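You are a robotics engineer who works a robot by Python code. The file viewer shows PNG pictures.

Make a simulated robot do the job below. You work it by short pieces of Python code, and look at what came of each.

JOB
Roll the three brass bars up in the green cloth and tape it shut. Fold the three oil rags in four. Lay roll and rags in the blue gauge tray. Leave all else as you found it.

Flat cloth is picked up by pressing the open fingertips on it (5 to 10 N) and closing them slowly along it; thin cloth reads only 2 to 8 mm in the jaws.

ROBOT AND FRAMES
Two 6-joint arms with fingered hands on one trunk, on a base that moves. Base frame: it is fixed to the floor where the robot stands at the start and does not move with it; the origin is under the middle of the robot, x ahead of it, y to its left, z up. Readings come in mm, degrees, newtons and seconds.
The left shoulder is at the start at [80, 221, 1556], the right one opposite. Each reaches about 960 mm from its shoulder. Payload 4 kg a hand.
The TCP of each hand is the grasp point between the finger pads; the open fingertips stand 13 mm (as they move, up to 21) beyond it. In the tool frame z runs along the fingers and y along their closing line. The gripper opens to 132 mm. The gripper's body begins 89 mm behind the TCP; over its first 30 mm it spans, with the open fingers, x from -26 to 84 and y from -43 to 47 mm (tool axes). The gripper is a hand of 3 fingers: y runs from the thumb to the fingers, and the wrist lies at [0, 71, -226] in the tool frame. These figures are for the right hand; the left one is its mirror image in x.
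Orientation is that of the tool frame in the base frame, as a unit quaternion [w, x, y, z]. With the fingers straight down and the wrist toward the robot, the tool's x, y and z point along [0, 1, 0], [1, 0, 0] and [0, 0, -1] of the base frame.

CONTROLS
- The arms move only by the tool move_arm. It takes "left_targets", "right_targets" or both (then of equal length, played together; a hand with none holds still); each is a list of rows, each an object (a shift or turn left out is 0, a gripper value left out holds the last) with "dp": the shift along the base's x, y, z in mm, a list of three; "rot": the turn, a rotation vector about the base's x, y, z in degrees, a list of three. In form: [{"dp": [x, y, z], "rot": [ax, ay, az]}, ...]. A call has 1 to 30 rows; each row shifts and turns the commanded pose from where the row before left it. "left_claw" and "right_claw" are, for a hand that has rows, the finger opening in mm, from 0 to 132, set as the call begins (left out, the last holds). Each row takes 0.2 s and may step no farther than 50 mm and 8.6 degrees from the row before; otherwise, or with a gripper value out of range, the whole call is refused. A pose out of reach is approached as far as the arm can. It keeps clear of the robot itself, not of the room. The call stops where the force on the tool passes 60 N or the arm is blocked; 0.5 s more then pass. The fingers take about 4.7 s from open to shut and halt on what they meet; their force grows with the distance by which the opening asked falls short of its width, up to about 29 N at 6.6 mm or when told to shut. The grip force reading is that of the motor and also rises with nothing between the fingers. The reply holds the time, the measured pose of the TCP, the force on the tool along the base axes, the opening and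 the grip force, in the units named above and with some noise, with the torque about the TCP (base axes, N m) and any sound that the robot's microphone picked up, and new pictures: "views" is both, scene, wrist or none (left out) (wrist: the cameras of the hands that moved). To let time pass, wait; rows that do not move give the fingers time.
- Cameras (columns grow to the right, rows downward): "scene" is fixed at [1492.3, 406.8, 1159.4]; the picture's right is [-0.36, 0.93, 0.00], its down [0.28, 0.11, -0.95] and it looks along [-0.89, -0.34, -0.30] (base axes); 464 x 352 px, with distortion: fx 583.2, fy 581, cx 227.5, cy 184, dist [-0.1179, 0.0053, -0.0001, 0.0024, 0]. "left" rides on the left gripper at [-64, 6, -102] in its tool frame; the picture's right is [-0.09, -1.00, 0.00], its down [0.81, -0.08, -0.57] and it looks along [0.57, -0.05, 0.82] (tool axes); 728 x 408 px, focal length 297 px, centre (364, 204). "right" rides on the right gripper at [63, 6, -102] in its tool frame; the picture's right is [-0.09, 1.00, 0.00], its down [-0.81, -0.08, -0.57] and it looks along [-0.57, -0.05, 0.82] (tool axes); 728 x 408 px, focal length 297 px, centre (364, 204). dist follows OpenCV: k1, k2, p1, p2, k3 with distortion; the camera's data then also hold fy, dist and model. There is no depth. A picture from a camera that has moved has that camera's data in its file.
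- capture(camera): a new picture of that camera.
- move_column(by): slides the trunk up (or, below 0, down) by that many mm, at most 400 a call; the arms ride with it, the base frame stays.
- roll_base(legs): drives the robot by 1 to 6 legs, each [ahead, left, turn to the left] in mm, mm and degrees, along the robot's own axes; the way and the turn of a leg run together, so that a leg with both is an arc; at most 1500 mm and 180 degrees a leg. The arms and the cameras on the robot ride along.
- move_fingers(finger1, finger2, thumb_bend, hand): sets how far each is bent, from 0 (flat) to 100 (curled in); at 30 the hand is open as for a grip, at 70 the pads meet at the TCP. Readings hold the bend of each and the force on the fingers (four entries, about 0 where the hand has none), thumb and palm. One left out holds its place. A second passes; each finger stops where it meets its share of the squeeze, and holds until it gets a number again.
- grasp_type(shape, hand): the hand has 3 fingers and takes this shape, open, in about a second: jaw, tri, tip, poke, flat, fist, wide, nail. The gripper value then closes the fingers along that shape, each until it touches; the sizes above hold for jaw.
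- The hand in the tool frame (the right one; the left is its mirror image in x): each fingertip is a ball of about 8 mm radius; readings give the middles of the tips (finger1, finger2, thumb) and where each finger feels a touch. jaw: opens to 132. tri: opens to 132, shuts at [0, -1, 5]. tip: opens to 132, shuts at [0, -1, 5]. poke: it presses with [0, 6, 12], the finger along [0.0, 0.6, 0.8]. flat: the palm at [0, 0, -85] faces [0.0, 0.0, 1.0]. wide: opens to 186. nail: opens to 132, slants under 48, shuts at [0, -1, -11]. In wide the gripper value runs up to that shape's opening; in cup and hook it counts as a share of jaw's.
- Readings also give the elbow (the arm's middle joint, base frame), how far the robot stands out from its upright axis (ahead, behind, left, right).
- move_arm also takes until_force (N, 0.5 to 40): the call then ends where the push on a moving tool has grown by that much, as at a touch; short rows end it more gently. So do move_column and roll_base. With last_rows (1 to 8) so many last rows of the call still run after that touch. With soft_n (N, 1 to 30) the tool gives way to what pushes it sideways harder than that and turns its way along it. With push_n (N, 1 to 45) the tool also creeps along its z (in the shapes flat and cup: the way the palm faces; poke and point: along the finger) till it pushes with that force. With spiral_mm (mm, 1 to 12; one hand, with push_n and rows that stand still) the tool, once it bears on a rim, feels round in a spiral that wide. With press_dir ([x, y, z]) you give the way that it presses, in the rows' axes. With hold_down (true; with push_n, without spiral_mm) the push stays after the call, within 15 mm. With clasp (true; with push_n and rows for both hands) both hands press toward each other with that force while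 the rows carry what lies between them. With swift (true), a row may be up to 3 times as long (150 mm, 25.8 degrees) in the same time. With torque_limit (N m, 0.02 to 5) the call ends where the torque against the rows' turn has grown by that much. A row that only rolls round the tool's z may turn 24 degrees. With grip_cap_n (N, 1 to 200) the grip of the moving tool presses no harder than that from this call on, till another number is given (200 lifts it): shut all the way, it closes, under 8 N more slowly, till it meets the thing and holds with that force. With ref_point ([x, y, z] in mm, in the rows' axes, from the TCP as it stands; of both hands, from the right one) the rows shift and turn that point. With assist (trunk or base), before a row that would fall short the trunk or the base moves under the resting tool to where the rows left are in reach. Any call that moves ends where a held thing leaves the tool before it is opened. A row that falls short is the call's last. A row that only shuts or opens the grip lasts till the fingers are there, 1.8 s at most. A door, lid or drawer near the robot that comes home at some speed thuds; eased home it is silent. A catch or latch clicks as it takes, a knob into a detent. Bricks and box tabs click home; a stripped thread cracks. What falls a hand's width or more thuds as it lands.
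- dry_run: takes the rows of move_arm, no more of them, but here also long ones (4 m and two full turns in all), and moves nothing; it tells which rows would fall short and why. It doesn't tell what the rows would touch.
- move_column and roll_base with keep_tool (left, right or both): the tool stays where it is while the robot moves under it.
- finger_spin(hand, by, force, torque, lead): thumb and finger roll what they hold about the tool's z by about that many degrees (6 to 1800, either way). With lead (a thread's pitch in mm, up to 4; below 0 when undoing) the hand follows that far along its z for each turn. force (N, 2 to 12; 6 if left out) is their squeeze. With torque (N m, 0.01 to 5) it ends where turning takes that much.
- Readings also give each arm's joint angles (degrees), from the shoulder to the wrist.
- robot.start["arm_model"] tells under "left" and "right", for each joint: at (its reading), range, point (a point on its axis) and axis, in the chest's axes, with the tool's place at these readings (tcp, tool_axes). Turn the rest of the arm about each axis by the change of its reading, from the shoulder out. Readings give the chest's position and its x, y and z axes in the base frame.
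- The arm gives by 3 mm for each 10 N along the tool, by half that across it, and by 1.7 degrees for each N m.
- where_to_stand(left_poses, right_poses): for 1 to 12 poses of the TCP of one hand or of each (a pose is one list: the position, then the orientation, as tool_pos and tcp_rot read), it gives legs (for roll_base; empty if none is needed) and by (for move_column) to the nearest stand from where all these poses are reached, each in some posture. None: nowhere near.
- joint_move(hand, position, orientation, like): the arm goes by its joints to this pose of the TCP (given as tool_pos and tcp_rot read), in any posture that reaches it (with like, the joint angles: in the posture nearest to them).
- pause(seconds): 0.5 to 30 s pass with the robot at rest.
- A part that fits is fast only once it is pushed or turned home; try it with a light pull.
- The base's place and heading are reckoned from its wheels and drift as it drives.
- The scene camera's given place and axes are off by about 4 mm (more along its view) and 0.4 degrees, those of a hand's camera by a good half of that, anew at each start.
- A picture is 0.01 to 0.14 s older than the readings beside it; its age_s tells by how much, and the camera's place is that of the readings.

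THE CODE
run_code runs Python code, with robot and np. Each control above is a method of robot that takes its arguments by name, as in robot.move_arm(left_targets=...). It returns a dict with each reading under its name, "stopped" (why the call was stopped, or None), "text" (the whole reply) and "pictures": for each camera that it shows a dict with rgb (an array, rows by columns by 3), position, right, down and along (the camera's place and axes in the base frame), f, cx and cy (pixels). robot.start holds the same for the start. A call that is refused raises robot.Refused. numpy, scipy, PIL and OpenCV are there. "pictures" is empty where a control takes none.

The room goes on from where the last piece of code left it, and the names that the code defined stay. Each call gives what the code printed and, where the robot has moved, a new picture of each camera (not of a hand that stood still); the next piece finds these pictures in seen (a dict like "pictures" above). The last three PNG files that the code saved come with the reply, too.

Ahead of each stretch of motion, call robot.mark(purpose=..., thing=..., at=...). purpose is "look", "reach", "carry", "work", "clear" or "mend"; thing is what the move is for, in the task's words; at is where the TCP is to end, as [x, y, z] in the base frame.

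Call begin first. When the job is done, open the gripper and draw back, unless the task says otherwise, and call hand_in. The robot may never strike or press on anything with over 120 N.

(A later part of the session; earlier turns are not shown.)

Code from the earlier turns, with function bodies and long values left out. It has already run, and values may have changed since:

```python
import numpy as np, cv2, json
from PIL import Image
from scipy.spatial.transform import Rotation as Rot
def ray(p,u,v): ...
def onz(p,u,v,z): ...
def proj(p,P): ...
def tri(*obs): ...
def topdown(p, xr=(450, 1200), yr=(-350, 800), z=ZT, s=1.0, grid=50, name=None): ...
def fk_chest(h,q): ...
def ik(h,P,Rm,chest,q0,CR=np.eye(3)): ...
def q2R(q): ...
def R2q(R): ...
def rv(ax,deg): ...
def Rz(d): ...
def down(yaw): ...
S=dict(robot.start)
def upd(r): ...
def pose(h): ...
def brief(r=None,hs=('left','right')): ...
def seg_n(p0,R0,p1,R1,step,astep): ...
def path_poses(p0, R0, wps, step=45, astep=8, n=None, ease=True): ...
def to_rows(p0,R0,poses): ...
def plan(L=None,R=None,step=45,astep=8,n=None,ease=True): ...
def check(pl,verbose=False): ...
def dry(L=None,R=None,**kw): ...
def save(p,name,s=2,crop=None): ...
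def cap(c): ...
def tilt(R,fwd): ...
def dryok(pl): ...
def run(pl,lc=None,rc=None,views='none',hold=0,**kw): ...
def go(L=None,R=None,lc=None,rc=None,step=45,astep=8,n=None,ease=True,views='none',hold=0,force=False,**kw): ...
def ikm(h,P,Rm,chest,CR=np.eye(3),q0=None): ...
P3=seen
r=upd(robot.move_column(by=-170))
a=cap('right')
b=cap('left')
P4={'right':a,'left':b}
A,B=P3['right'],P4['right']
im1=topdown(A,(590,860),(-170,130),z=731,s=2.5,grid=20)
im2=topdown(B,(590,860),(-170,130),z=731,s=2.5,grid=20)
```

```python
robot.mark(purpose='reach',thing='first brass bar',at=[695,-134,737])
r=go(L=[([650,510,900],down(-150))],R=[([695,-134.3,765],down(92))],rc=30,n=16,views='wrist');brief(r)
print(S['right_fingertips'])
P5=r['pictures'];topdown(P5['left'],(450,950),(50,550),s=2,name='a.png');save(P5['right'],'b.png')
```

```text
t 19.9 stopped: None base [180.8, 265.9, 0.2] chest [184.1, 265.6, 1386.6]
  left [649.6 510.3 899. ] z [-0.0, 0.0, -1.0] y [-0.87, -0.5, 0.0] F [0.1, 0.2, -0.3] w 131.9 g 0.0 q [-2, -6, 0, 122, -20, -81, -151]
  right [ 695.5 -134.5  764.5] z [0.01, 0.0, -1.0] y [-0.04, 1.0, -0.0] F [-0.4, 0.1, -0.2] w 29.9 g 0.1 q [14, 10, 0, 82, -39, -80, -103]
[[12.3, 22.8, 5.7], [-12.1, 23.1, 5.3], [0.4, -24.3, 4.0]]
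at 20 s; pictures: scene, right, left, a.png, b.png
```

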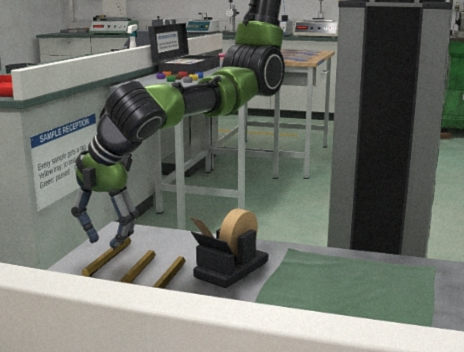

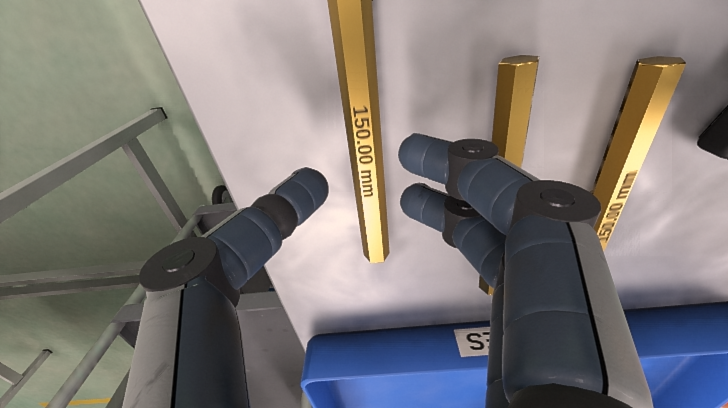

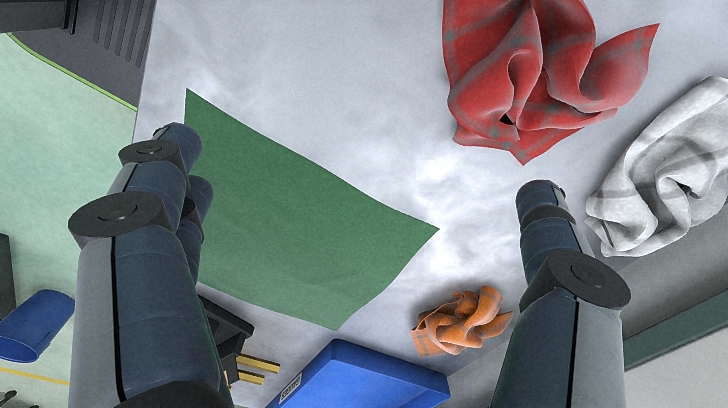

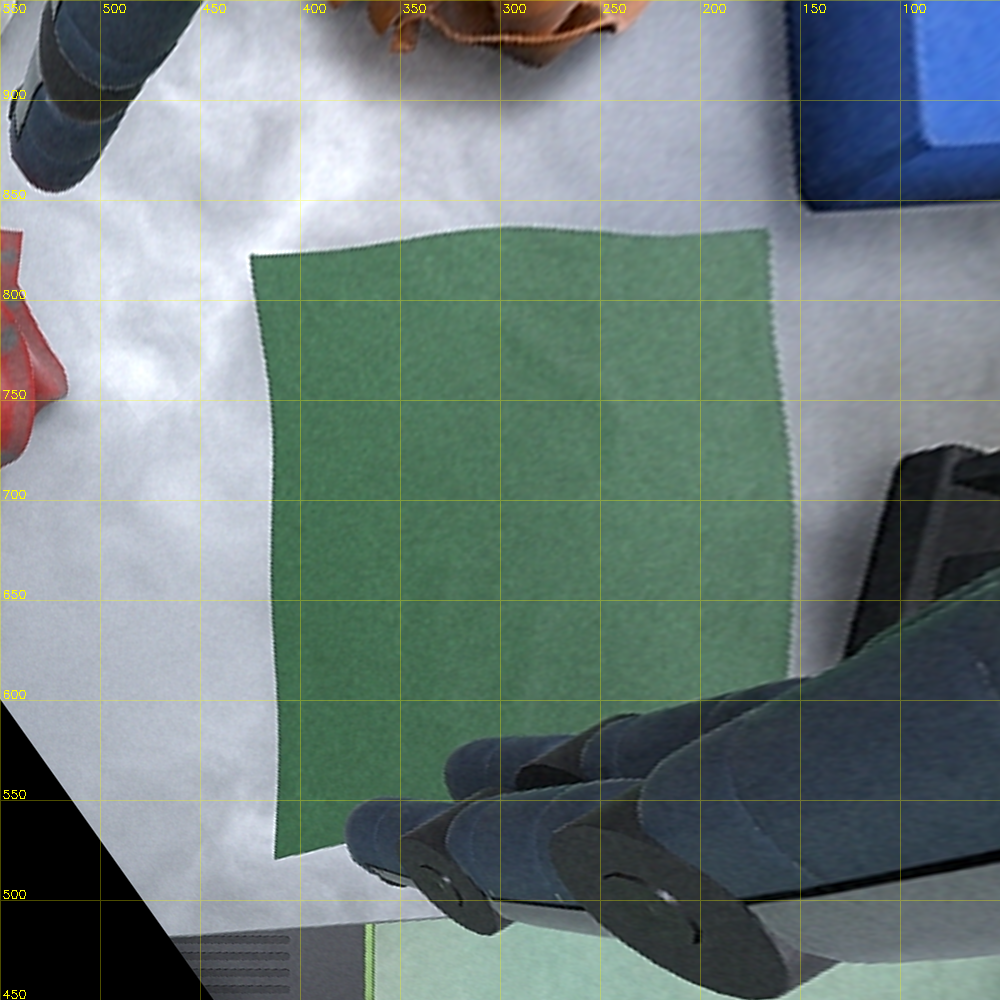

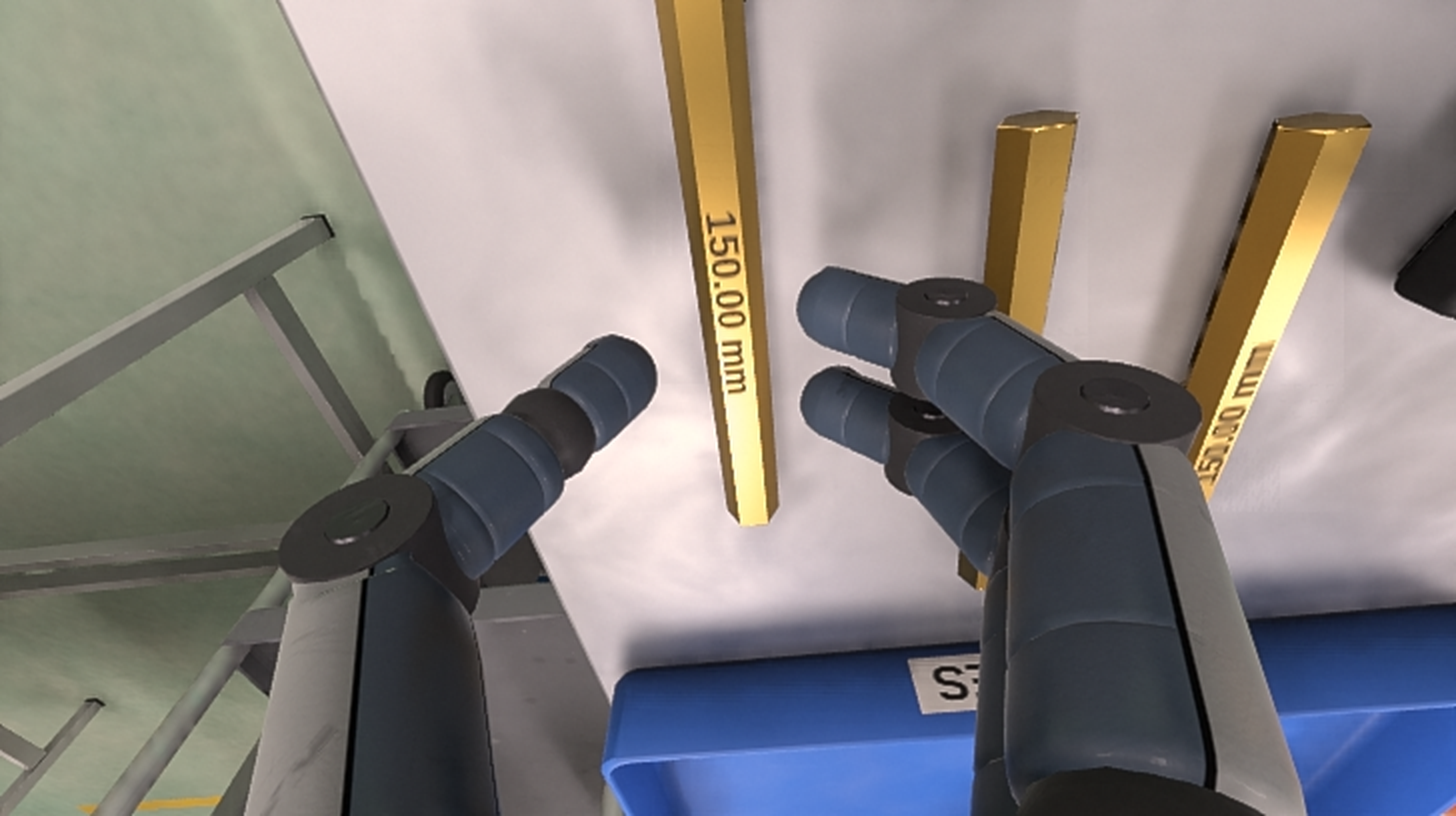

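```python
def in_tool(h,p,u,v,xt):
    P,R=pose(h);o,d=ray(p,u,v);o=R.T@(o-P);d=R.T@d;return o+d*(xt-o[0])/d[0]
for uv in[(557,197),(472,149),(600,207),(497,149)]: print(in_tool('right',P5['right'],*uv,23))
for uv in[(178,261),(140,270)]: print(in_tool('right',P5['right'],*uv,11))
print(onz(P5['right'],754/2,525/2,734),onz(P5['right'],700/2,0,734))
def rel(h,dp,rot=(0,0,0),n=1,claw=None,**kw):
    a={h+'_targets':[{'dp':[float(v)/n for v in dp],'rot':[float(v)/n for v in rot]}]*n}
    if claw is not None:a[h+'_claw']=claw
    r=upd(robot.move_arm(**a,**kw))
    extra=[l for l in r['text'].split('\n') if not any(l.startswith(k) for k in robot.start.keys()) and 'joints allow' not in l]
    if extra: print('  >>',extra)
    return r
r=upd(robot.move_arm(right_targets=[{'dp':[0,0,-12]},{'dp':[0,0,-10]}]+[{'dp':[0,0,-3]}]*5,until_force=3));brief(r,['right'])
print(S['right_finger forces'])
```

```text
[ 23.   45.1 -48.2]
[ 23.   34.6 -20.8]
[ 23.   51.4 -52.8]
[ 23.   41.4 -22.2]
[ 11.  -48.2 -47.5]
[ 11.  -57.1 -49.9]
[ 772.  -130.4  734. ] [ 633.1 -136.2  734. ]
t 22.2 stopped: stopped in row 7 (right hand): the force on the tool changed by as much as was asked; the commanded pose now lies on the row's line, as far along as the tool got base [180.8, 265.9, 0.2] chest [184.4, 265.5, 1386.6]
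  right [ 696.5 -134.2  735.1] z [0.01, -0.0, -1.0] y [-0.04, 1.0, -0.0] F [0.4, -0.2, 1.3] w 30.2 g 0.0 q [14, 10, 0, 76, -39, -76, -100]
[0.0, 0.0, 0.0, 0.0, 0.7, 0.0]
at 22 s; pictures: scene, right
```

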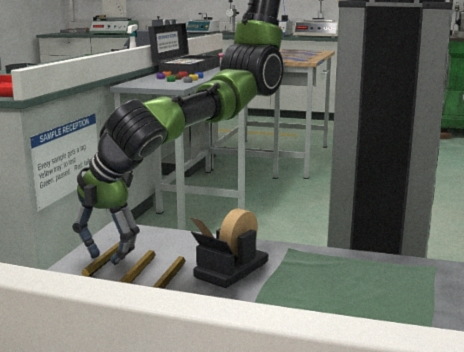

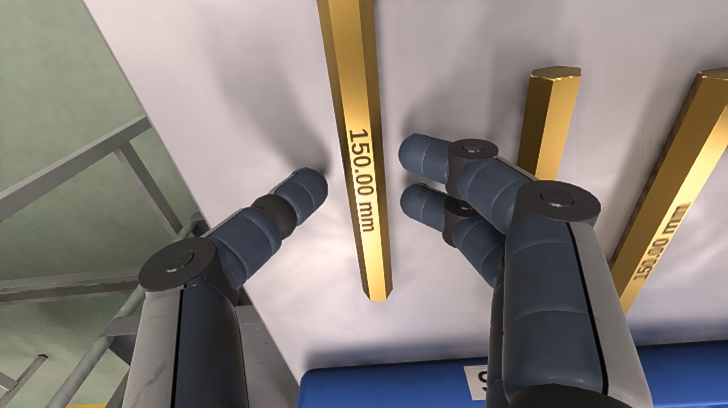

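```python
r=rel('right',[0,0,-1],claw=0,grip_cap_n=22);brief(r,['right']);print(S['right_finger forces'],S['right_fingertips'])
robot.mark(purpose='carry',thing='first brass bar',at=[755,287,737])
r=upd(robot.move_arm(right_targets=[{'dp':[0,0,6]},{'dp':[0,0,10]},{'dp':[0,0,14]}],views='wrist'));brief(r,['right']);print(S['right_torque'],S['right_finger forces'],S['right_fingertips'])
save(cap('scene'),'a.png',5,(50,180,200,300))
```

```text
>> ['right_touch: [[11.7, 8.3, 6.5], [-12.0, 8.9, 8.1], [2.2, -15.9, 14.1]]']
t 23.0 stopped: None base [180.9, 265.9, 0.2] chest [183.9, 265.7, 1386.7]
  right [ 696.  -134.8  735.1] z [0.01, -0.0, -1.0] y [-0.04, 1.0, -0.0] F [0.4, -0.5, 2.5] w 15.5 g 0.1 q [14, 10, 0, 76, -39, -76, -100]
[0.2, 0.3, 0.1, 0.1, 2.2, 0.0] [[12.0, 16.9, 4.9], [-11.8, 17.4, 4.7], [0.1, -15.4, 3.0]]
t 24.3 stopped: None base [180.8, 265.9, 0.2] chest [184.2, 265.6, 1386.6]
  right [ 695.8 -134.1  764.1] z [0.01, 0.0, -1.0] y [-0.04, 1.0, -0.0] F [-0.3, 0.1, 0.3] w 3.1 g 0.0 q [14, 10, 0, 81, -39, -80, -103]
[-0.02, -0.03, -0.01] [0.0, 0.1, 0.0, 0.1, 0.0, 0.0] [[12.2, 10.1, 4.7], [-12.5, 11.1, 4.8], [-0.4, -9.1, 4.3]]
at 24 s; pictures: scene, right, a.png
```

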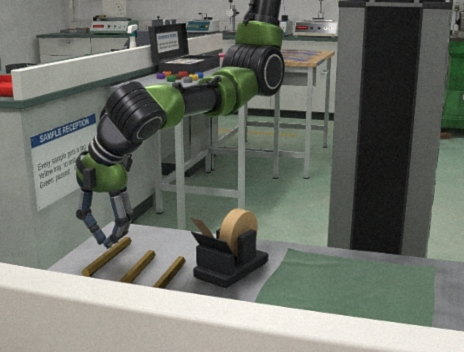

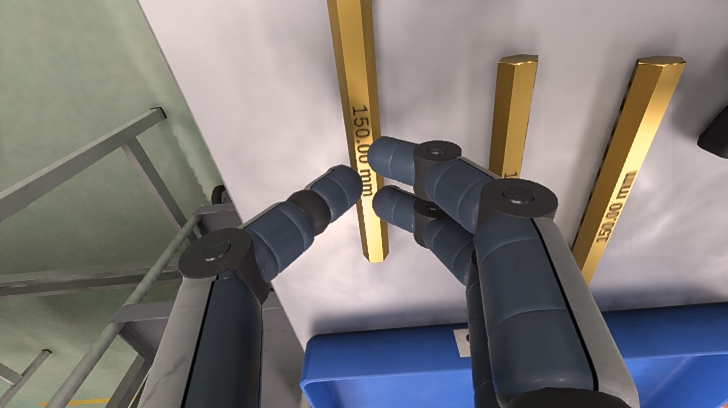

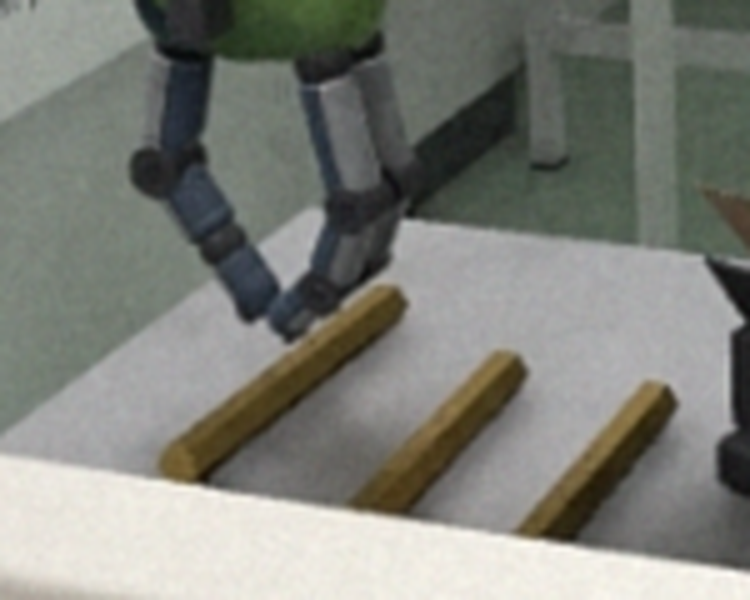

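```python
robot.mark(purpose='mend',thing='first brass bar',at=[696,-134,734])
Z=[{'dp':[0,0,0]}]
r=upd(robot.move_arm(right_targets=[{'dp':[0,0,-1]},{'dp':[0,0,-2]},{'dp':[0,0,-3]},{'dp':[0,0,-5]},{'dp':[0,0,-8]},{'dp':[0,0,-6]},{'dp':[0,0,-3]},{'dp':[0,0,-2]}],right_claw=30));brief(r,['right'])
r=upd(robot.move_arm(right_targets=Z*6,right_claw=0,grip_cap_n=22));brief(r,['right']);print(r['text'].split('right_tool_pos')[1][:700])
```

```text
t 26.2 stopped: None base [180.8, 265.9, 0.2] chest [184.1, 265.6, 1386.7]
  right [ 696.1 -134.6  734.9] z [0.01, 0.0, -1.0] y [-0.04, 1.0, -0.0] F [-0.3, 0.0, 1.3] w 29.7 g 0.1 q [14, 10, 0, 76, -39, -76, -100]
t 28.4 stopped: None base [180.8, 265.9, 0.2] chest [183.3, 266.3, 1386.7]
  right [ 696.3 -134.1  737. ] z [0.01, 0.0, -1.0] y [-0.04, 1.0, -0.0] F [-0.4, 0.5, 7.2] w 13.0 g 5.3 q [14, 10, 0, 76, -39, -76, -100]
: [696.3, -134.1, 737.0]
right_tcp_rot: [0.004, -0.019, 1.0, 0.0]
right_ft_force: [-0.4, 0.5, 7.2]
right_mean force: [-0.18, 0.08, 4.33]
right_torque: [0.07, 0.04, -0.01]
right_gripper_width: 13.0
right_grasp_force: 5.3
right_shape: jaw
right_bend: [67.0, 67.0, 66.0]
right_finger forces: [2.5, 2.6, 0.0, 0.0, 5.3, 0.0]
right_fingertips: [[11.6, 12.2, 4.8], [-12.6, 12.9, 4.6], [-0.2, -13.3, 2.6]]
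right_touch: [[12.2, 7.1, 8.0], [-12.5, 6.5, 8.8], [0.1, -7.8, 5.6]]
right_joint angles: [14.1, 10.3, 0.0, 75.7, -39.3, -76.2, -99.8]
right_elbow: [362.0, 19.0, 1025.0]
right joints allow a turn about the tool's z of: [90.0, -60.0]
trunk travel left (down, up): [-639.0, 201.0]
robot x, y, heading: [18
at 28 s; pictures: scene, right
```

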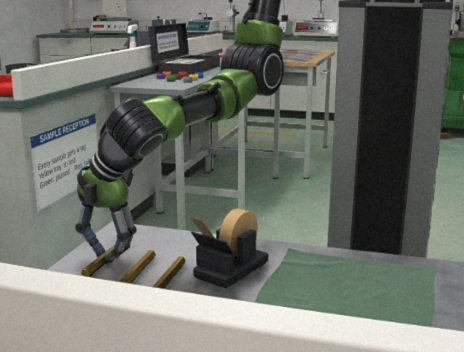

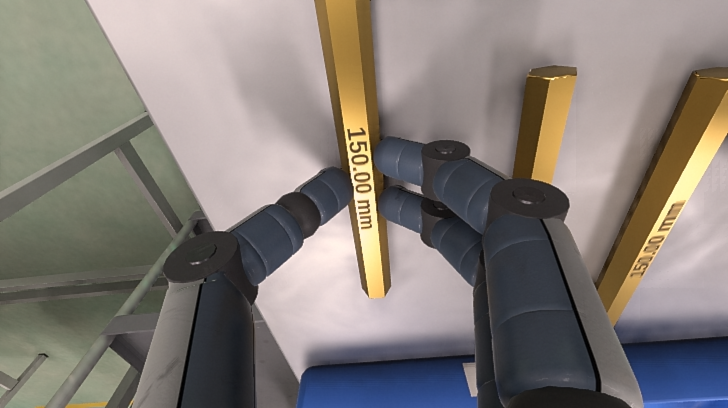

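```python
def fing(h): print('   tips',S[h+'_fingertips'],'ff',S[h+'_finger forces'],'touch',S.get(h+'_touch'),'T',S[h+'_torque'])
_upd=upd
def upd(r):
    for h in('left','right'):
        if h+'_tool_pos' in r: S.pop(h+'_touch',None)
    return _upd(r)
r=upd(robot.move_arm(right_targets=Z*6,right_claw=0,push_n=14));brief(r,['right']);fing('right')
```

```text
t 29.8 stopped: None base [180.8, 265.9, 0.2] chest [182.4, 266.7, 1386.7]
  right [ 696.6 -133.9  736. ] z [0.01, -0.0, -1.0] y [-0.04, 1.0, -0.0] F [-2.0, -0.2, 13.1] w 14.0 g 4.7 q [14, 10, 0, 75, -40, -76, -100]
   tips [[11.7, 13.4, 4.0], [-11.1, 13.2, 4.8], [-0.2, -13.3, 2.6]] ff [3.7, 4.0, 0.0, 0.1, 7.8, 0.0] touch [[12.3, 7.9, 7.3], [-12.3, 8.6, 7.1], [0.0, -7.3, 5.5]] T [0.09, 0.06, 0.0]
at 30 s; pictures: scene
```

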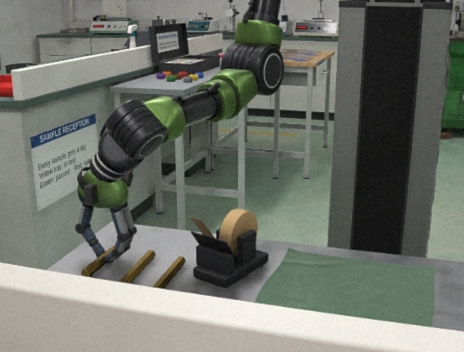

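```python
robot.mark(purpose='mend',thing='first brass bar',at=[696,-134,765])
r=upd(robot.move_arm(right_targets=[{'dp':[0,0,4]},{'dp':[0,0,4]},{'dp':[0,0,12]},{'dp':[0,0,14]}],right_claw=28));brief(r,['right'])
r=upd(robot.grasp_type(shape='nail',hand='right'));brief(r,['right']);fing('right')
r=upd(robot.move_arm(right_targets=Z*1,right_claw=27));brief(r,['right']);fing('right')
```

```text
t 31.2 stopped: None base [180.9, 265.9, 0.2] chest [184.2, 265.5, 1386.6]
  right [ 695.8 -134.   764. ] z [0.01, 0.0, -1.0] y [-0.04, 1.0, -0.0] F [-0.1, -0.3, 0.1] w 27.4 g 0.1 q [14, 10, 0, 81, -39, -80, -103]
t 32.1 stopped: None base [180.8, 265.9, 0.2] chest [184.1, 265.6, 1386.6]
  right [ 695.6 -133.8  764.1] z [0.01, 0.0, -1.0] y [-0.04, 1.0, -0.0] F [0.1, -0.2, -0.3] w 130.7 g 0.0 q [14, 10, 0, 81, -39, -80, -103]
   tips [[11.6, 72.6, 6.2], [-12.2, 71.9, 6.1], [0.0, -73.1, 5.1]] ff [0.1, 0.0, 0.1, 0.0, 0.1, 0.0] touch None T [0.02, 0.0, -0.01]
t 34.3 stopped: None base [180.8, 265.9, 0.2] chest [184.1, 265.6, 1386.6]
  right [ 695.6 -133.8  764. ] z [0.01, 0.0, -1.0] y [-0.04, 1.0, -0.0] F [0.3, -0.2, -0.1] w 27.2 g 0.1 q [14, 10, 0, 81, -39, -80, -103]
   tips [[11.6, 20.9, -11.0], [-12.1, 21.1, -10.6], [0.7, -20.9, -13.3]] ff [0.0, 0.1, 0.0, 0.1, 0.0, 0.0] touch None T [0.01, 0.04, -0.02]
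at 34 s; pictures: scene, right
```

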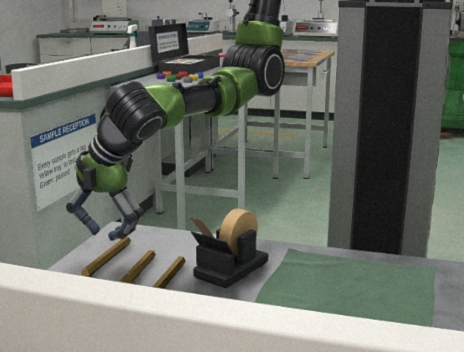

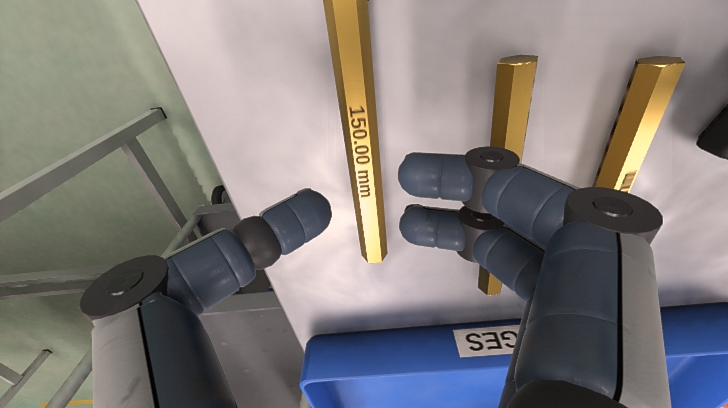

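```python
robot.mark(purpose='reach',thing='first brass bar',at=[696,-134,719])
r=upd(robot.move_arm(right_targets=[{'dp':[0,0,-10]},{'dp':[0,0,-18]},{'dp':[0,0,-10]}]));
r=upd(robot.move_arm(right_targets=[{'dp':[0,0,-3]}]*5,until_force=3));brief(r,['right']);fing('right')
r=upd(robot.move_arm(right_targets=Z*8,right_claw=0,grip_cap_n=12,push_n=4));brief(r,['right']);fing('right')
```

```text
t 37.0 stopped: stopped in row 5 (right hand): the force on the tool changed by as much as was asked; the commanded pose now lies on the row's line, as far along as the tool got base [180.8, 265.9, 0.2] chest [184.1, 265.6, 1386.6]
  right [ 695.8 -134.   719. ] z [0.0, 0.0, -1.0] y [-0.04, 1.0, -0.0] F [-0.2, -0.6, 1.9] w 27.4 g 0.0 q [14, 11, 0, 72, -40, -74, -98]
   tips [[11.6, 20.9, -11.0], [-12.1, 21.1, -10.6], [0.0, -22.8, -12.1]] ff [0.0, 0.0, 0.0, 0.0, 1.4, 0.0] touch [None, None, [-0.1, -21.0, -0.4]] T [0.01, -0.09, 0.01]
t 40.3 stopped: None base [180.8, 265.9, 0.2] chest [183.6, 266.3, 1386.7]
  right [ 696.1 -133.3  718.1] z [0.0, 0.0, -1.0] y [-0.04, 1.0, -0.0] F [-0.2, 1.5, 4.7] w 13.1 g 11.8 q [14, 11, 0, 72, -40, -74, -98]
   tips [[12.7, 13.6, -13.0], [-11.9, 14.4, -12.0], [-0.1, -14.0, -13.2]] ff [5.4, 5.5, 0.0, 0.0, 10.0, 0.1] touch [[11.8, 7.4, -9.8], [-12.5, 8.3, -8.5], [0.3, -7.9, -11.0]] T [-0.01, -0.01, -0.01]
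at 40 s; pictures: scene, right
```

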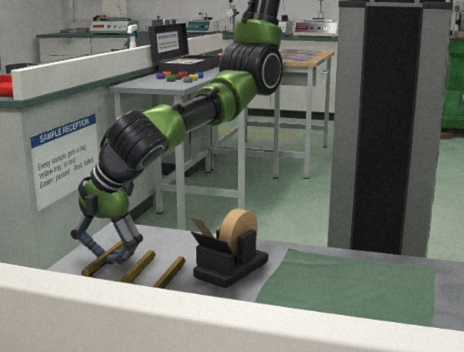

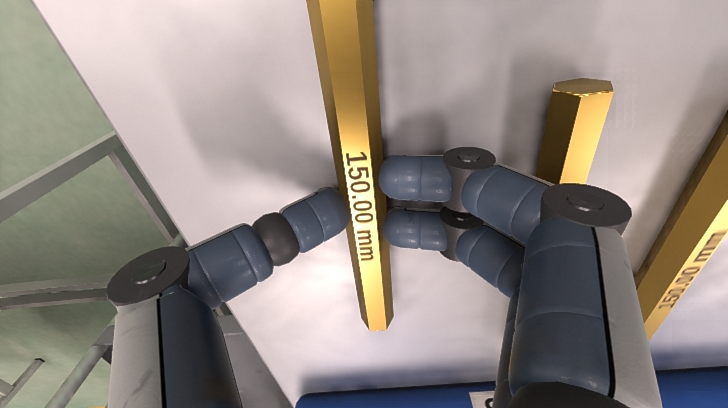

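```python
robot.mark(purpose='carry',thing='first brass bar',at=[755,287,722])
r=upd(robot.move_arm(right_targets=[{'dp':[0,0,4]},{'dp':[0,0,6]},{'dp':[0,0,8]},{'dp':[0,0,6]}],views='wrist'));brief(r,['right']);fing('right')
save(cap('scene'),'a.png',5,(50,180,200,300))
```

```text
t 41.7 stopped: None base [180.8, 265.9, 0.2] chest [184.5, 265.4, 1386.6]
  right [ 695.6 -133.9  740.3] z [0.0, 0.0, -1.0] y [-0.04, 1.0, 0.0] F [-0.2, 0.0, -2.3] w 9.0 g 12.2 q [14, 10, 0, 77, -39, -77, -100]
   tips [[11.5, 12.2, -10.8], [-12.4, 11.9, -10.4], [-0.1, -12.1, -12.4]] ff [4.4, 4.8, 0.1, 0.1, 8.0, 0.0] touch [[12.2, 7.3, -4.0], [-11.0, 7.4, -3.6], [-0.4, -6.4, -9.8]] T [-0.01, -0.03, -0.01]
at 42 s; pictures: scene, right, a.png
```

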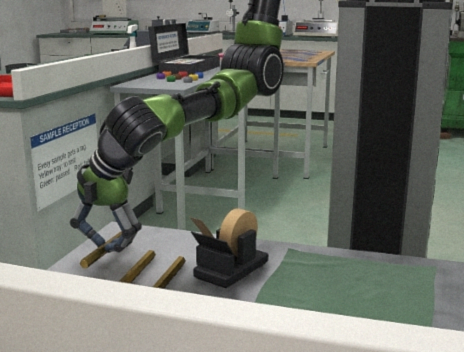

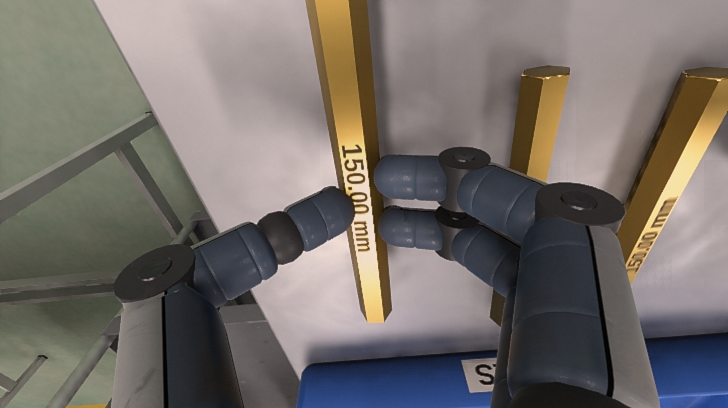

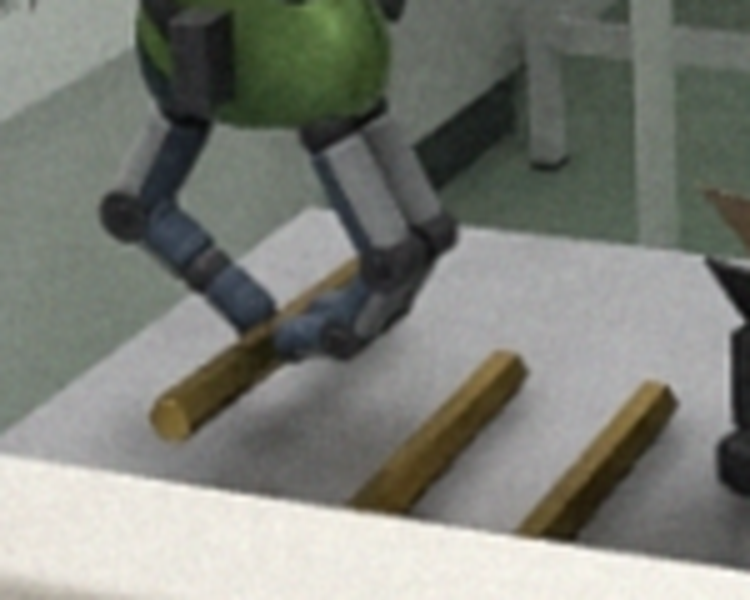

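```python
a=cap('right')
r=upd(robot.pause(seconds=1));brief(r,['right']);fing('right')
b=cap('right')
Image.fromarray(np.hstack([cv2.resize(p['rgb'][100:340,260:480],None,fx=3,fy=3,interpolation=cv2.INTER_CUBIC) for p in(a,b)])).save('a.png')
```

```text
t 42.7 stopped: None base [180.8, 265.9, 0.2] chest [184.4, 265.4, 1386.6]
  right [ 695.6 -134.5  740.7] z [0.0, 0.0, -1.0] y [-0.04, 1.0, 0.0] F [0.0, 0.2, -1.9] w 8.8 g 11.6 q [14, 10, 0, 77, -39, -77, -100]
   tips [[11.5, 12.2, -10.8], [-12.4, 11.9, -10.4], [-0.1, -12.1, -12.4]] ff [5.0, 5.0, 0.0, 0.0, 8.6, 0.1] touch [[11.8, 6.3, -3.9], [-9.9, 7.5, -4.3], [-0.5, -6.4, -10.4]] T [-0.03, 0.01, -0.02]
at 43 s; pictures: scene, a.png
```

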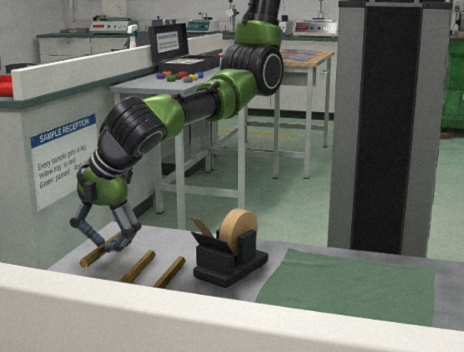

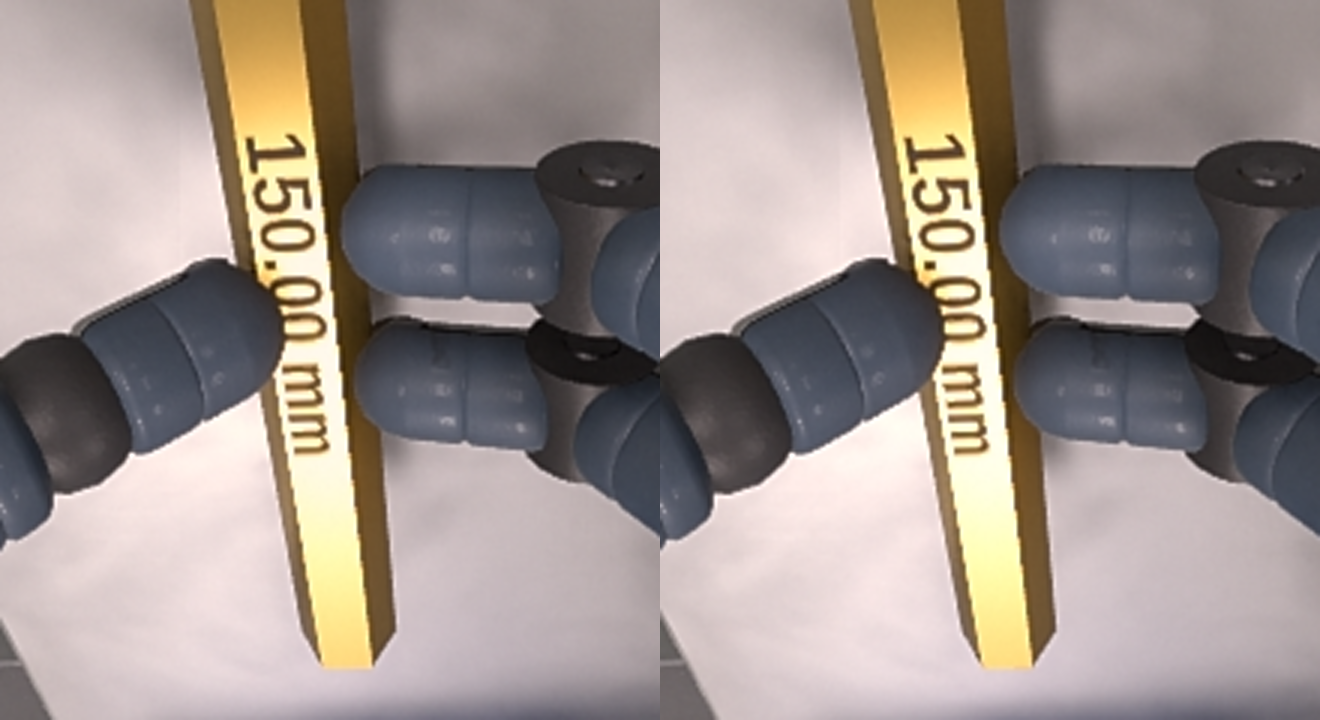

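```python
def smooth(wps,p0,k=2):
    # corner cutting of a waypoint list [(p,R)]
    pts=[p0]+[(np.array(p,float),R) for p,R in wps]
    def mix(a,b,f): return (a[0]+(b[0]-a[0])*f, Rot.from_rotvec(Rot.from_matrix(b[1]@a[1].T).as_rotvec()*f).as_matrix()@a[1])
    for _ in range(k):
        new=[pts[0]]
        for i in range(len(pts)-1):
            if i>0:new.append(mix(pts[i],pts[i+1],.25))
            if i<len(pts)-2:new.append(mix(pts[i],pts[i+1],.75))
        new.append(pts[-1]);pts=new
    return pts[1:]
def sm(h,wps,k=2): return smooth(wps,pose(h),k)
YB=288
robot.mark(purpose='carry',thing='first brass bar',at=[767,YB,723])
w=sm('right',[([705,-125,830],down(105)),([735,-40,880],down(140)),([755,170,880],down(175)),([766,YB,830],down(182.5)),([767,YB,745],down(182.5))])
r=go(R=w,step=32,astep=6,views='both');brief(r);fing('right')
```

```text
>> ['right_touch: [[12.2, 6.9, -4.0], [-11.4, 7.1, -3.4], [-0.1, -6.4, -9.7]]']
t 48.5 stopped: None base [180.8, 265.9, 0.2] chest [184.6, 266.8, 1386.6]
  left [649.7 511.  898.8] z [-0.0, -0.0, -1.0] y [-0.87, -0.5, 0.0] F [-0.5, 0.1, -0.3] w 131.9 g 0.1 q [-2, -6, 0, 122, -20, -81, -151]
  right [767.2 288.2 745.3] z [-0.0, 0.01, -1.0] y [-1.0, -0.04, -0.0] F [0.1, 0.1, -1.7] w 8.5 g 12.1 q [-29, 19, 0, 65, -22, -49, -144]
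   tips [[11.5, 12.2, -10.8], [-12.4, 11.9, -10.4], [0.8, -12.8, -11.7]] ff [4.9, 5.7, 0.0, 0.0, 9.5, 0.0] touch [[12.2, 6.9, -4.0], [-11.4, 7.1, -3.4], [-0.1, -6.4, -9.7]] T [-0.04, 0.04, 0.0]
at 48 s; pictures: scene, right
```

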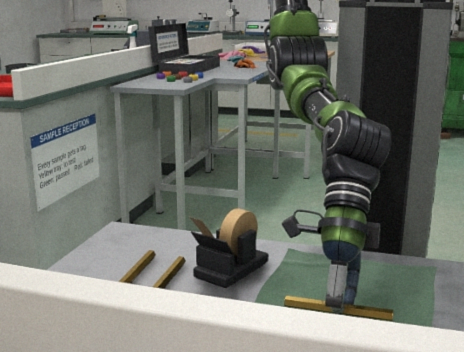

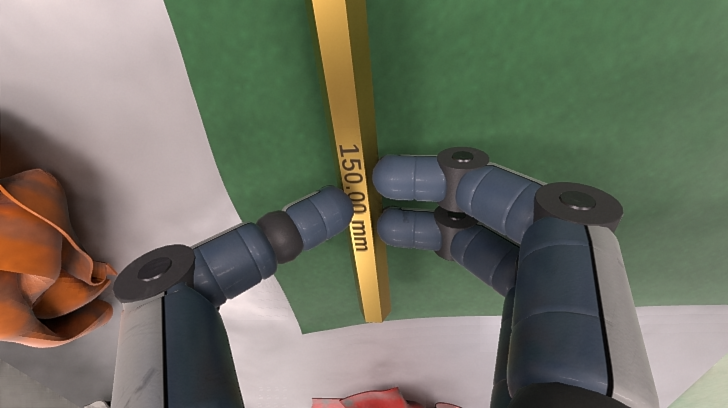

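```python
r=upd(robot.move_arm(right_targets=[{'dp':[0,0,-10]},{'dp':[0,0,-6]}]+[{'dp':[0,0,-2]}]*6,until_force=3));brief(r,['right']);fing('right')
robot.mark(purpose='clear',thing='first brass bar',at=[767,YB,745])
r=upd(robot.move_arm(right_targets=[{'dp':[0,0,1]}]+Z*2+[{'dp':[0,0,3]},{'dp':[0,0,8]},{'dp':[0,0,14]}],right_claw=27,views='wrist'));brief(r,['right']);fing('right')
topdown(r['pictures']['right'],(650,900),(130,450),z=733,s=3,grid=20,name='a.png');
```

```text
t 50.7 stopped: stopped in row 7 (right hand): the force on the tool changed by as much as was asked; the commanded pose now lies on the row's line, as far along as the tool got base [180.9, 265.9, 0.2] chest [184.7, 266.8, 1386.6]
  right [767.6 288.9 725.2] z [0.0, 0.0, -1.0] y [-1.0, -0.04, -0.0] F [0.6, -0.9, -0.4] w 7.9 g 12.1 q [-29, 20, 0, 60, -24, -46, -142]
   tips [[11.5, 12.2, -10.8], [-12.4, 11.9, -10.4], [0.8, -12.8, -11.7]] ff [4.5, 5.3, 0.1, 0.1, 9.7, 0.0] touch [[11.2, 6.9, -4.3], [-12.6, 7.0, -4.3], [0.5, -7.2, -8.0]] T [0.09, 0.04, 0.02]
t 52.3 stopped: None base [180.8, 265.9, 0.2] chest [184.1, 266.7, 1386.6]
  right [767.1 288.1 750. ] z [0.0, 0.0, -1.0] y [-1.0, -0.04, -0.0] F [-0.1, -0.1, 0.5] w 26.6 g 0.2 q [-29, 19, 0, 66, -22, -50, -144]
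   tips [[11.6, 20.9, -10.5], [-12.1, 22.7, -11.4], [-0.1, -22.7, -11.9]] ff [0.0, 0.0, 0.1, 0.0, 0.1, 0.1] touch None T [0.01, 0.01, -0.03]
at 52 s; pictures: scene, right, a.png
```

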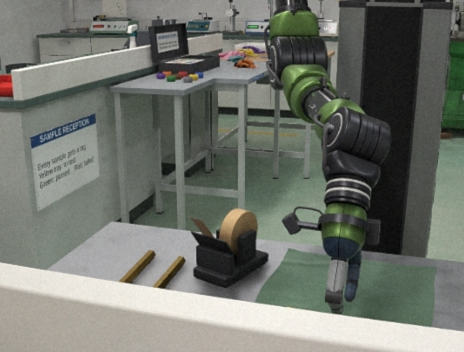

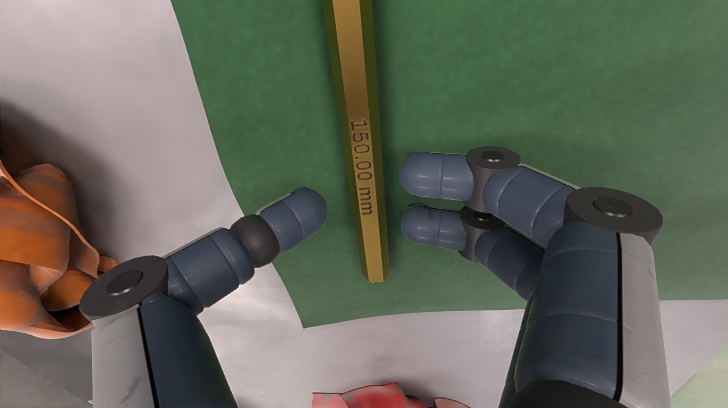

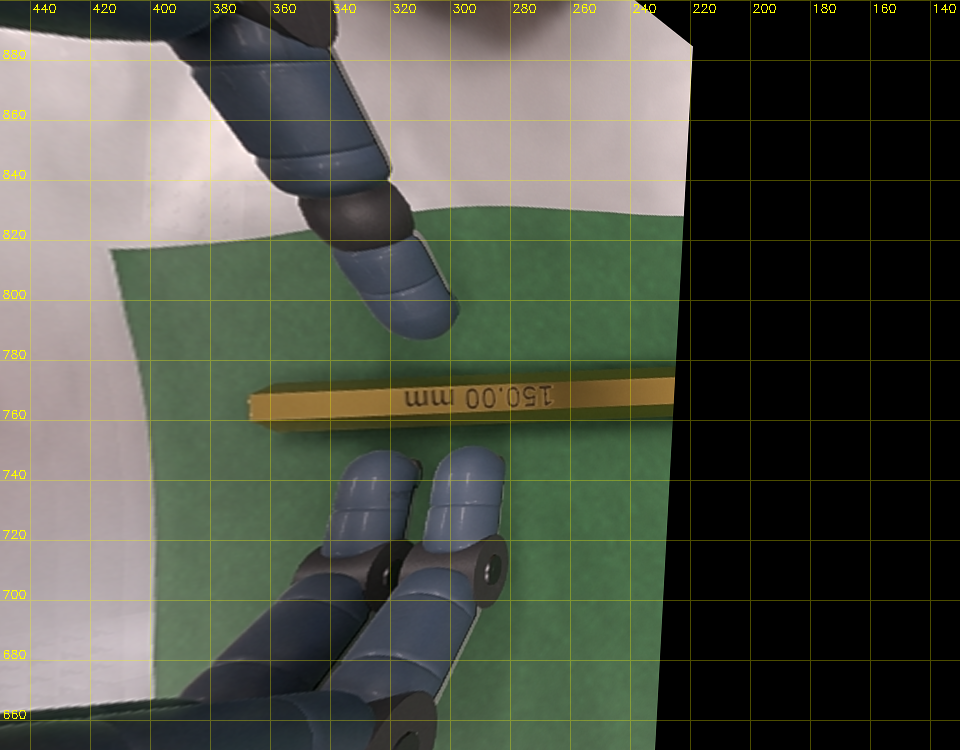

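```python
p=r['pictures']['right']
for uv in[(492,156),(520,158),(612,208),(660,220)]: print(in_tool('right',p,*uv,22))
for uv in[(124,283),(82,300),(255,240)]: print(in_tool('right',p,*uv,10))
robot.mark(purpose='reach',thing='second brass bar',at=[732,-59,719])
w=sm('right',[([765,YB-10,830],down(180)),([755,180,875],down(170)),([738,-20,875],down(120)),([732,-59,810],down(96)),([732,-59,748],down(96))])
r=go(R=w,views='wrist');brief(r,['right'])
topdown(r['pictures']['right'],(640,860),(-130,100),z=731,s=4,grid=20,name='a.png');
```

```text
[ 22.   39.3 -24.3]
[ 22.   46.2 -26.9]
[ 22.   54.6 -52. ]
[ 22.   60.6 -56.8]
[ 10. -60. -53.]
[ 10.  -67.4 -57.6]
[ 10.  -30.1 -40.1]
t 55.7 stopped: None base [180.8, 265.9, 0.2] chest [184.4, 265.8, 1386.7]
  right [732.2 -59.5 748. ] z [-0.01, 0.0, -1.0] y [-0.11, 0.99, 0.0] F [-0.2, -0.2, 0.5] w 26.6 g 0.0 q [4, 14, 0, 73, -40, -81, -96]
at 56 s; pictures: scene, right, a.png
```

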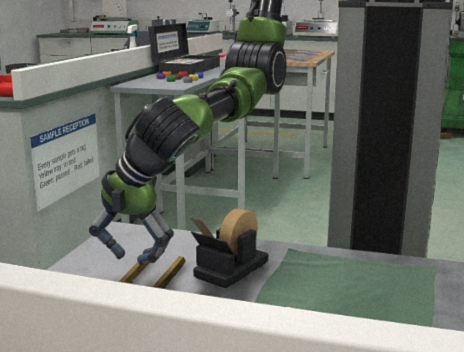

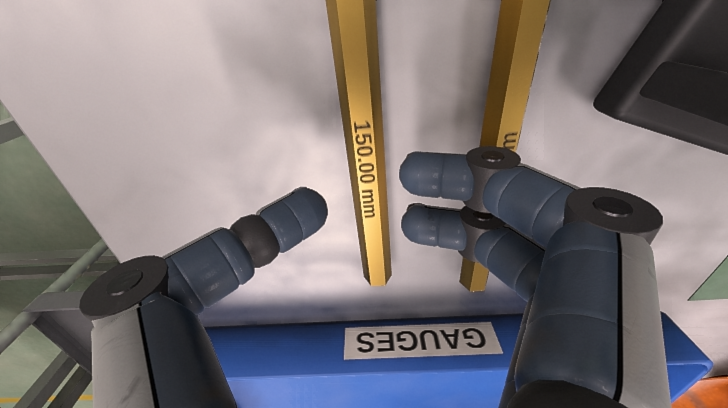

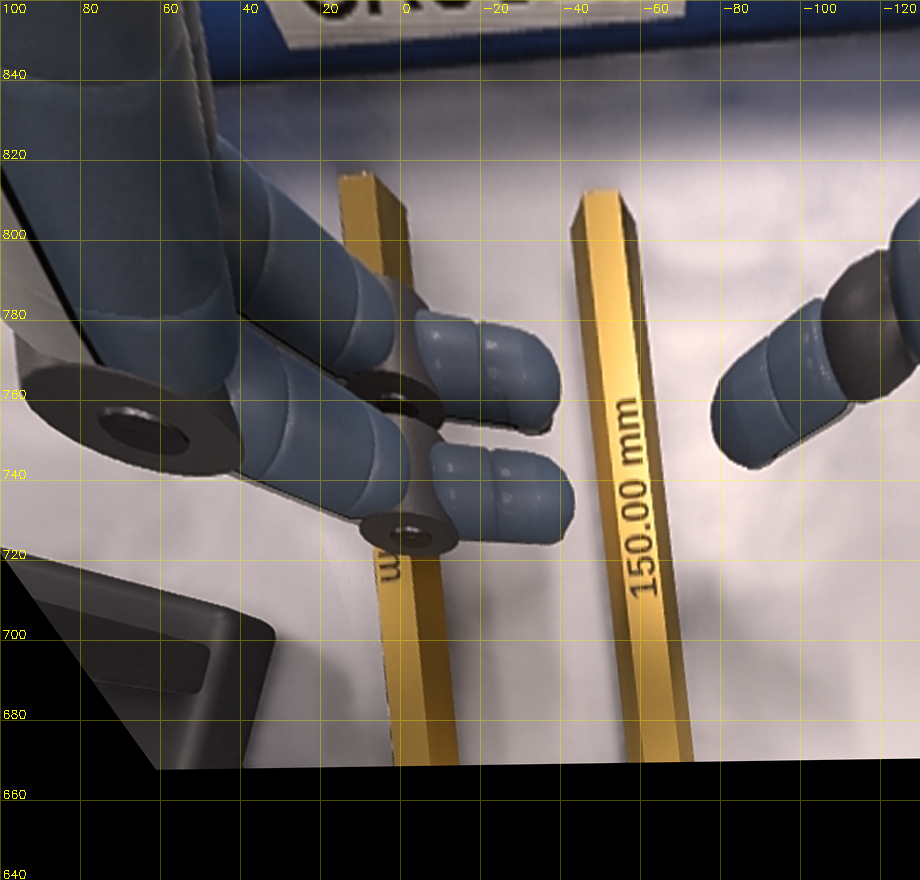

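```python
def pickbar(dz):
    r=upd(robot.move_arm(right_targets=[{'dp':[0,0,-dz*.6]},{'dp':[0,0,-dz*.4]}]))
    r=upd(robot.move_arm(right_targets=[{'dp':[0,0,-2.5]}]*5,until_force=3));brief(r,['right'])
    r=upd(robot.move_arm(right_targets=Z*7,right_claw=0,grip_cap_n=12,push_n=5));brief(r,['right']);fing('right')
    assert S['right_grasp_force']>8
pickbar(23)
robot.mark(purpose='carry',thing='second brass bar',at=[750,YB,735])
r=upd(robot.move_arm(right_targets=[{'dp':[0,0,4]},{'dp':[0,0,6]},{'dp':[0,0,8]},{'dp':[0,0,6]}],views='wrist'));brief(r,['right']);fing('right')
```

```text
t 58.0 stopped: stopped in row 5 (right hand): the force on the tool changed by as much as was asked; the commanded pose now lies on the row's line, as far along as the tool got base [180.8, 265.9, 0.2] chest [184.5, 265.8, 1386.6]
  right [732.2 -59.7 719. ] z [-0.01, 0.0, -1.0] y [-0.11, 0.99, 0.0] F [-0.1, 0.3, 0.9] w 26.8 g 0.2 q [4, 15, 0, 67, -40, -77, -93]
t 60.8 stopped: None base [180.8, 265.9, 0.2] chest [183.8, 266.0, 1386.7]
  right [732.6 -59.4 718.1] z [-0.01, 0.0, -1.0] y [-0.11, 0.99, 0.0] F [-0.2, -0.7, 4.7] w 13.5 g 12.3 q [4, 15, 0, 66, -40, -77, -93]
   tips [[11.4, 13.5, -11.8], [-12.1, 14.9, -10.2], [-0.1, -14.4, -14.1]] ff [5.1, 4.2, 0.0, 0.0, 9.9, 0.0] touch [[12.5, 8.4, -8.3], [-10.5, 7.7, -10.4], [-0.3, -8.0, -10.7]] T [0.01, -0.02, 0.01]
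t 62.0 stopped: stopped in row 4 (right hand): the held thing left the tool; the commanded pose is now the measured one base [180.8, 265.9, 0.2] chest [184.2, 265.8, 1386.6]
  right [732.1 -59.6 740. ] z [-0.01, 0.0, -1.0] y [-0.11, 0.99, 0.0] F [-0.5, -0.2, 0.0] w 4.9 g 0.0 q [4, 14, 0, 72, -40, -80, -95]
   tips [[11.7, 8.7, -11.8], [-11.7, 9.3, -12.2], [-1.1, -9.3, -14.3]] ff [0.1, 0.1, 0.0, 0.0, 0.0, 0.0] touch None T [0.02, -0.08, -0.02]
at 62 s; pictures: scene, right
```

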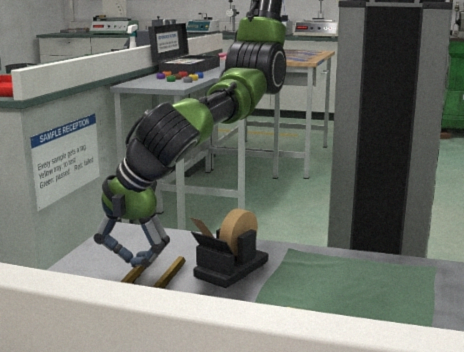

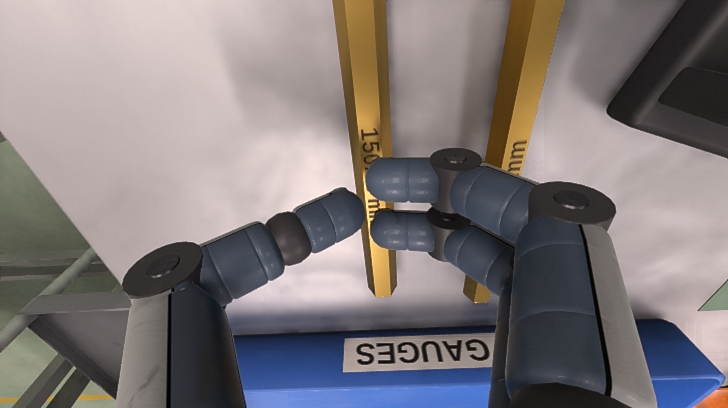

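```python
p=r['pictures']['right']
a,b=onz(p,366,0,734),onz(p,383,296,734);print(a,b)
d=(b-a)/np.linalg.norm(b-a);c=b-d*75;print(c,np.degrees(np.arctan2(d[1],d[0])))
robot.mark(purpose='mend',thing='second brass bar',at=[float(c[0]),float(c[1]),719])
P,Rm=pose('right')
r=go(R=[([c[0],c[1],735],down(90+np.degrees(np.arctan2(d[1],d[0]))))],rc=26,n=4)
r=upd(robot.move_arm(right_targets=[{'dp':[0,0,-9]}]+[{'dp':[0,0,-2.5]}]*5,until_force=3));brief(r,['right']);fing('right')
r=upd(robot.move_arm(right_targets=Z*3,push_n=3));brief(r,['right']);fing('right')
r=upd(robot.move_arm(right_targets=Z*7,right_claw=0,grip_cap_n=6,push_n=3,views='wrist'));brief(r,['right']);fing('right')
save(r['pictures']['right'],'a.png',4,(240,100,540,300))
```

```text
[669.6 -60.2 734. ] [808.5 -47.7 734. ]
[733.8 -54.4 734. ] 5.1641371608104825
t 65.2 stopped: stopped in row 6 (right hand): the force on the tool changed by as much as was asked; the commanded pose now lies on the row's line, as far along as the tool got base [180.8, 265.9, 0.2] chest [184.5, 265.8, 1386.6]
  right [733.6 -54.9 718.8] z [0.0, -0.01, -1.0] y [-0.09, 1.0, -0.01] F [-0.2, -0.4, 0.9] w 26.3 g 0.1 q [4, 15, 0, 67, -41, -78, -91]
   tips [[11.8, 21.0, -11.3], [-12.5, 21.1, -11.2], [0.3, -22.5, -11.5]] ff [0.0, 0.0, 0.0, 0.0, 0.2, 0.0] touch [None, None, [-0.1, -21.2, -1.0]] T [0.06, -0.04, 0.0]
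t 66.1 stopped: None base [180.8, 265.9, 0.2] chest [184.2, 265.8, 1386.6]
  right [733.8 -54.3 718.5] z [0.0, -0.0, -1.0] y [-0.09, 1.0, -0.0] F [-0.8, -1.4, 1.7] w 26.5 g 0.1 q [3, 15, 0, 67, -41, -78, -91]
   tips [[11.8, 21.0, -11.3], [-12.5, 21.1, -11.2], [0.3, -22.5, -11.5]] ff [0.3, 1.1, 0.0, 0.0, 0.2, 0.0] touch [[11.0, 49.6, -14.3], [-12.0, 50.4, -13.5], None] T [0.1, -0.1, 0.01]
t 68.4 stopped: None base [180.8, 265.9, 0.2] chest [184.0, 266.1, 1386.7]
  right [733.9 -54.5 718.6] z [0.0, -0.01, -1.0] y [-0.09, 1.0, -0.01] F [-0.1, -0.2, 3.3] w 12.4 g 5.3 q [3, 15, 0, 67, -41, -78, -91]
   tips [[11.9, 14.2, -11.2], [-12.3, 13.9, -10.3], [0.0, -15.0, -11.6]] ff [3.0, 3.0, 0.0, 0.0, 5.9, 0.1] touch [[10.8, 8.4, -9.6], [-12.0, 8.2, -9.2], [0.2, -10.5, -9.4]] T [0.07, -0.04, -0.01]
at 68 s; pictures: scene, right, a.png
```

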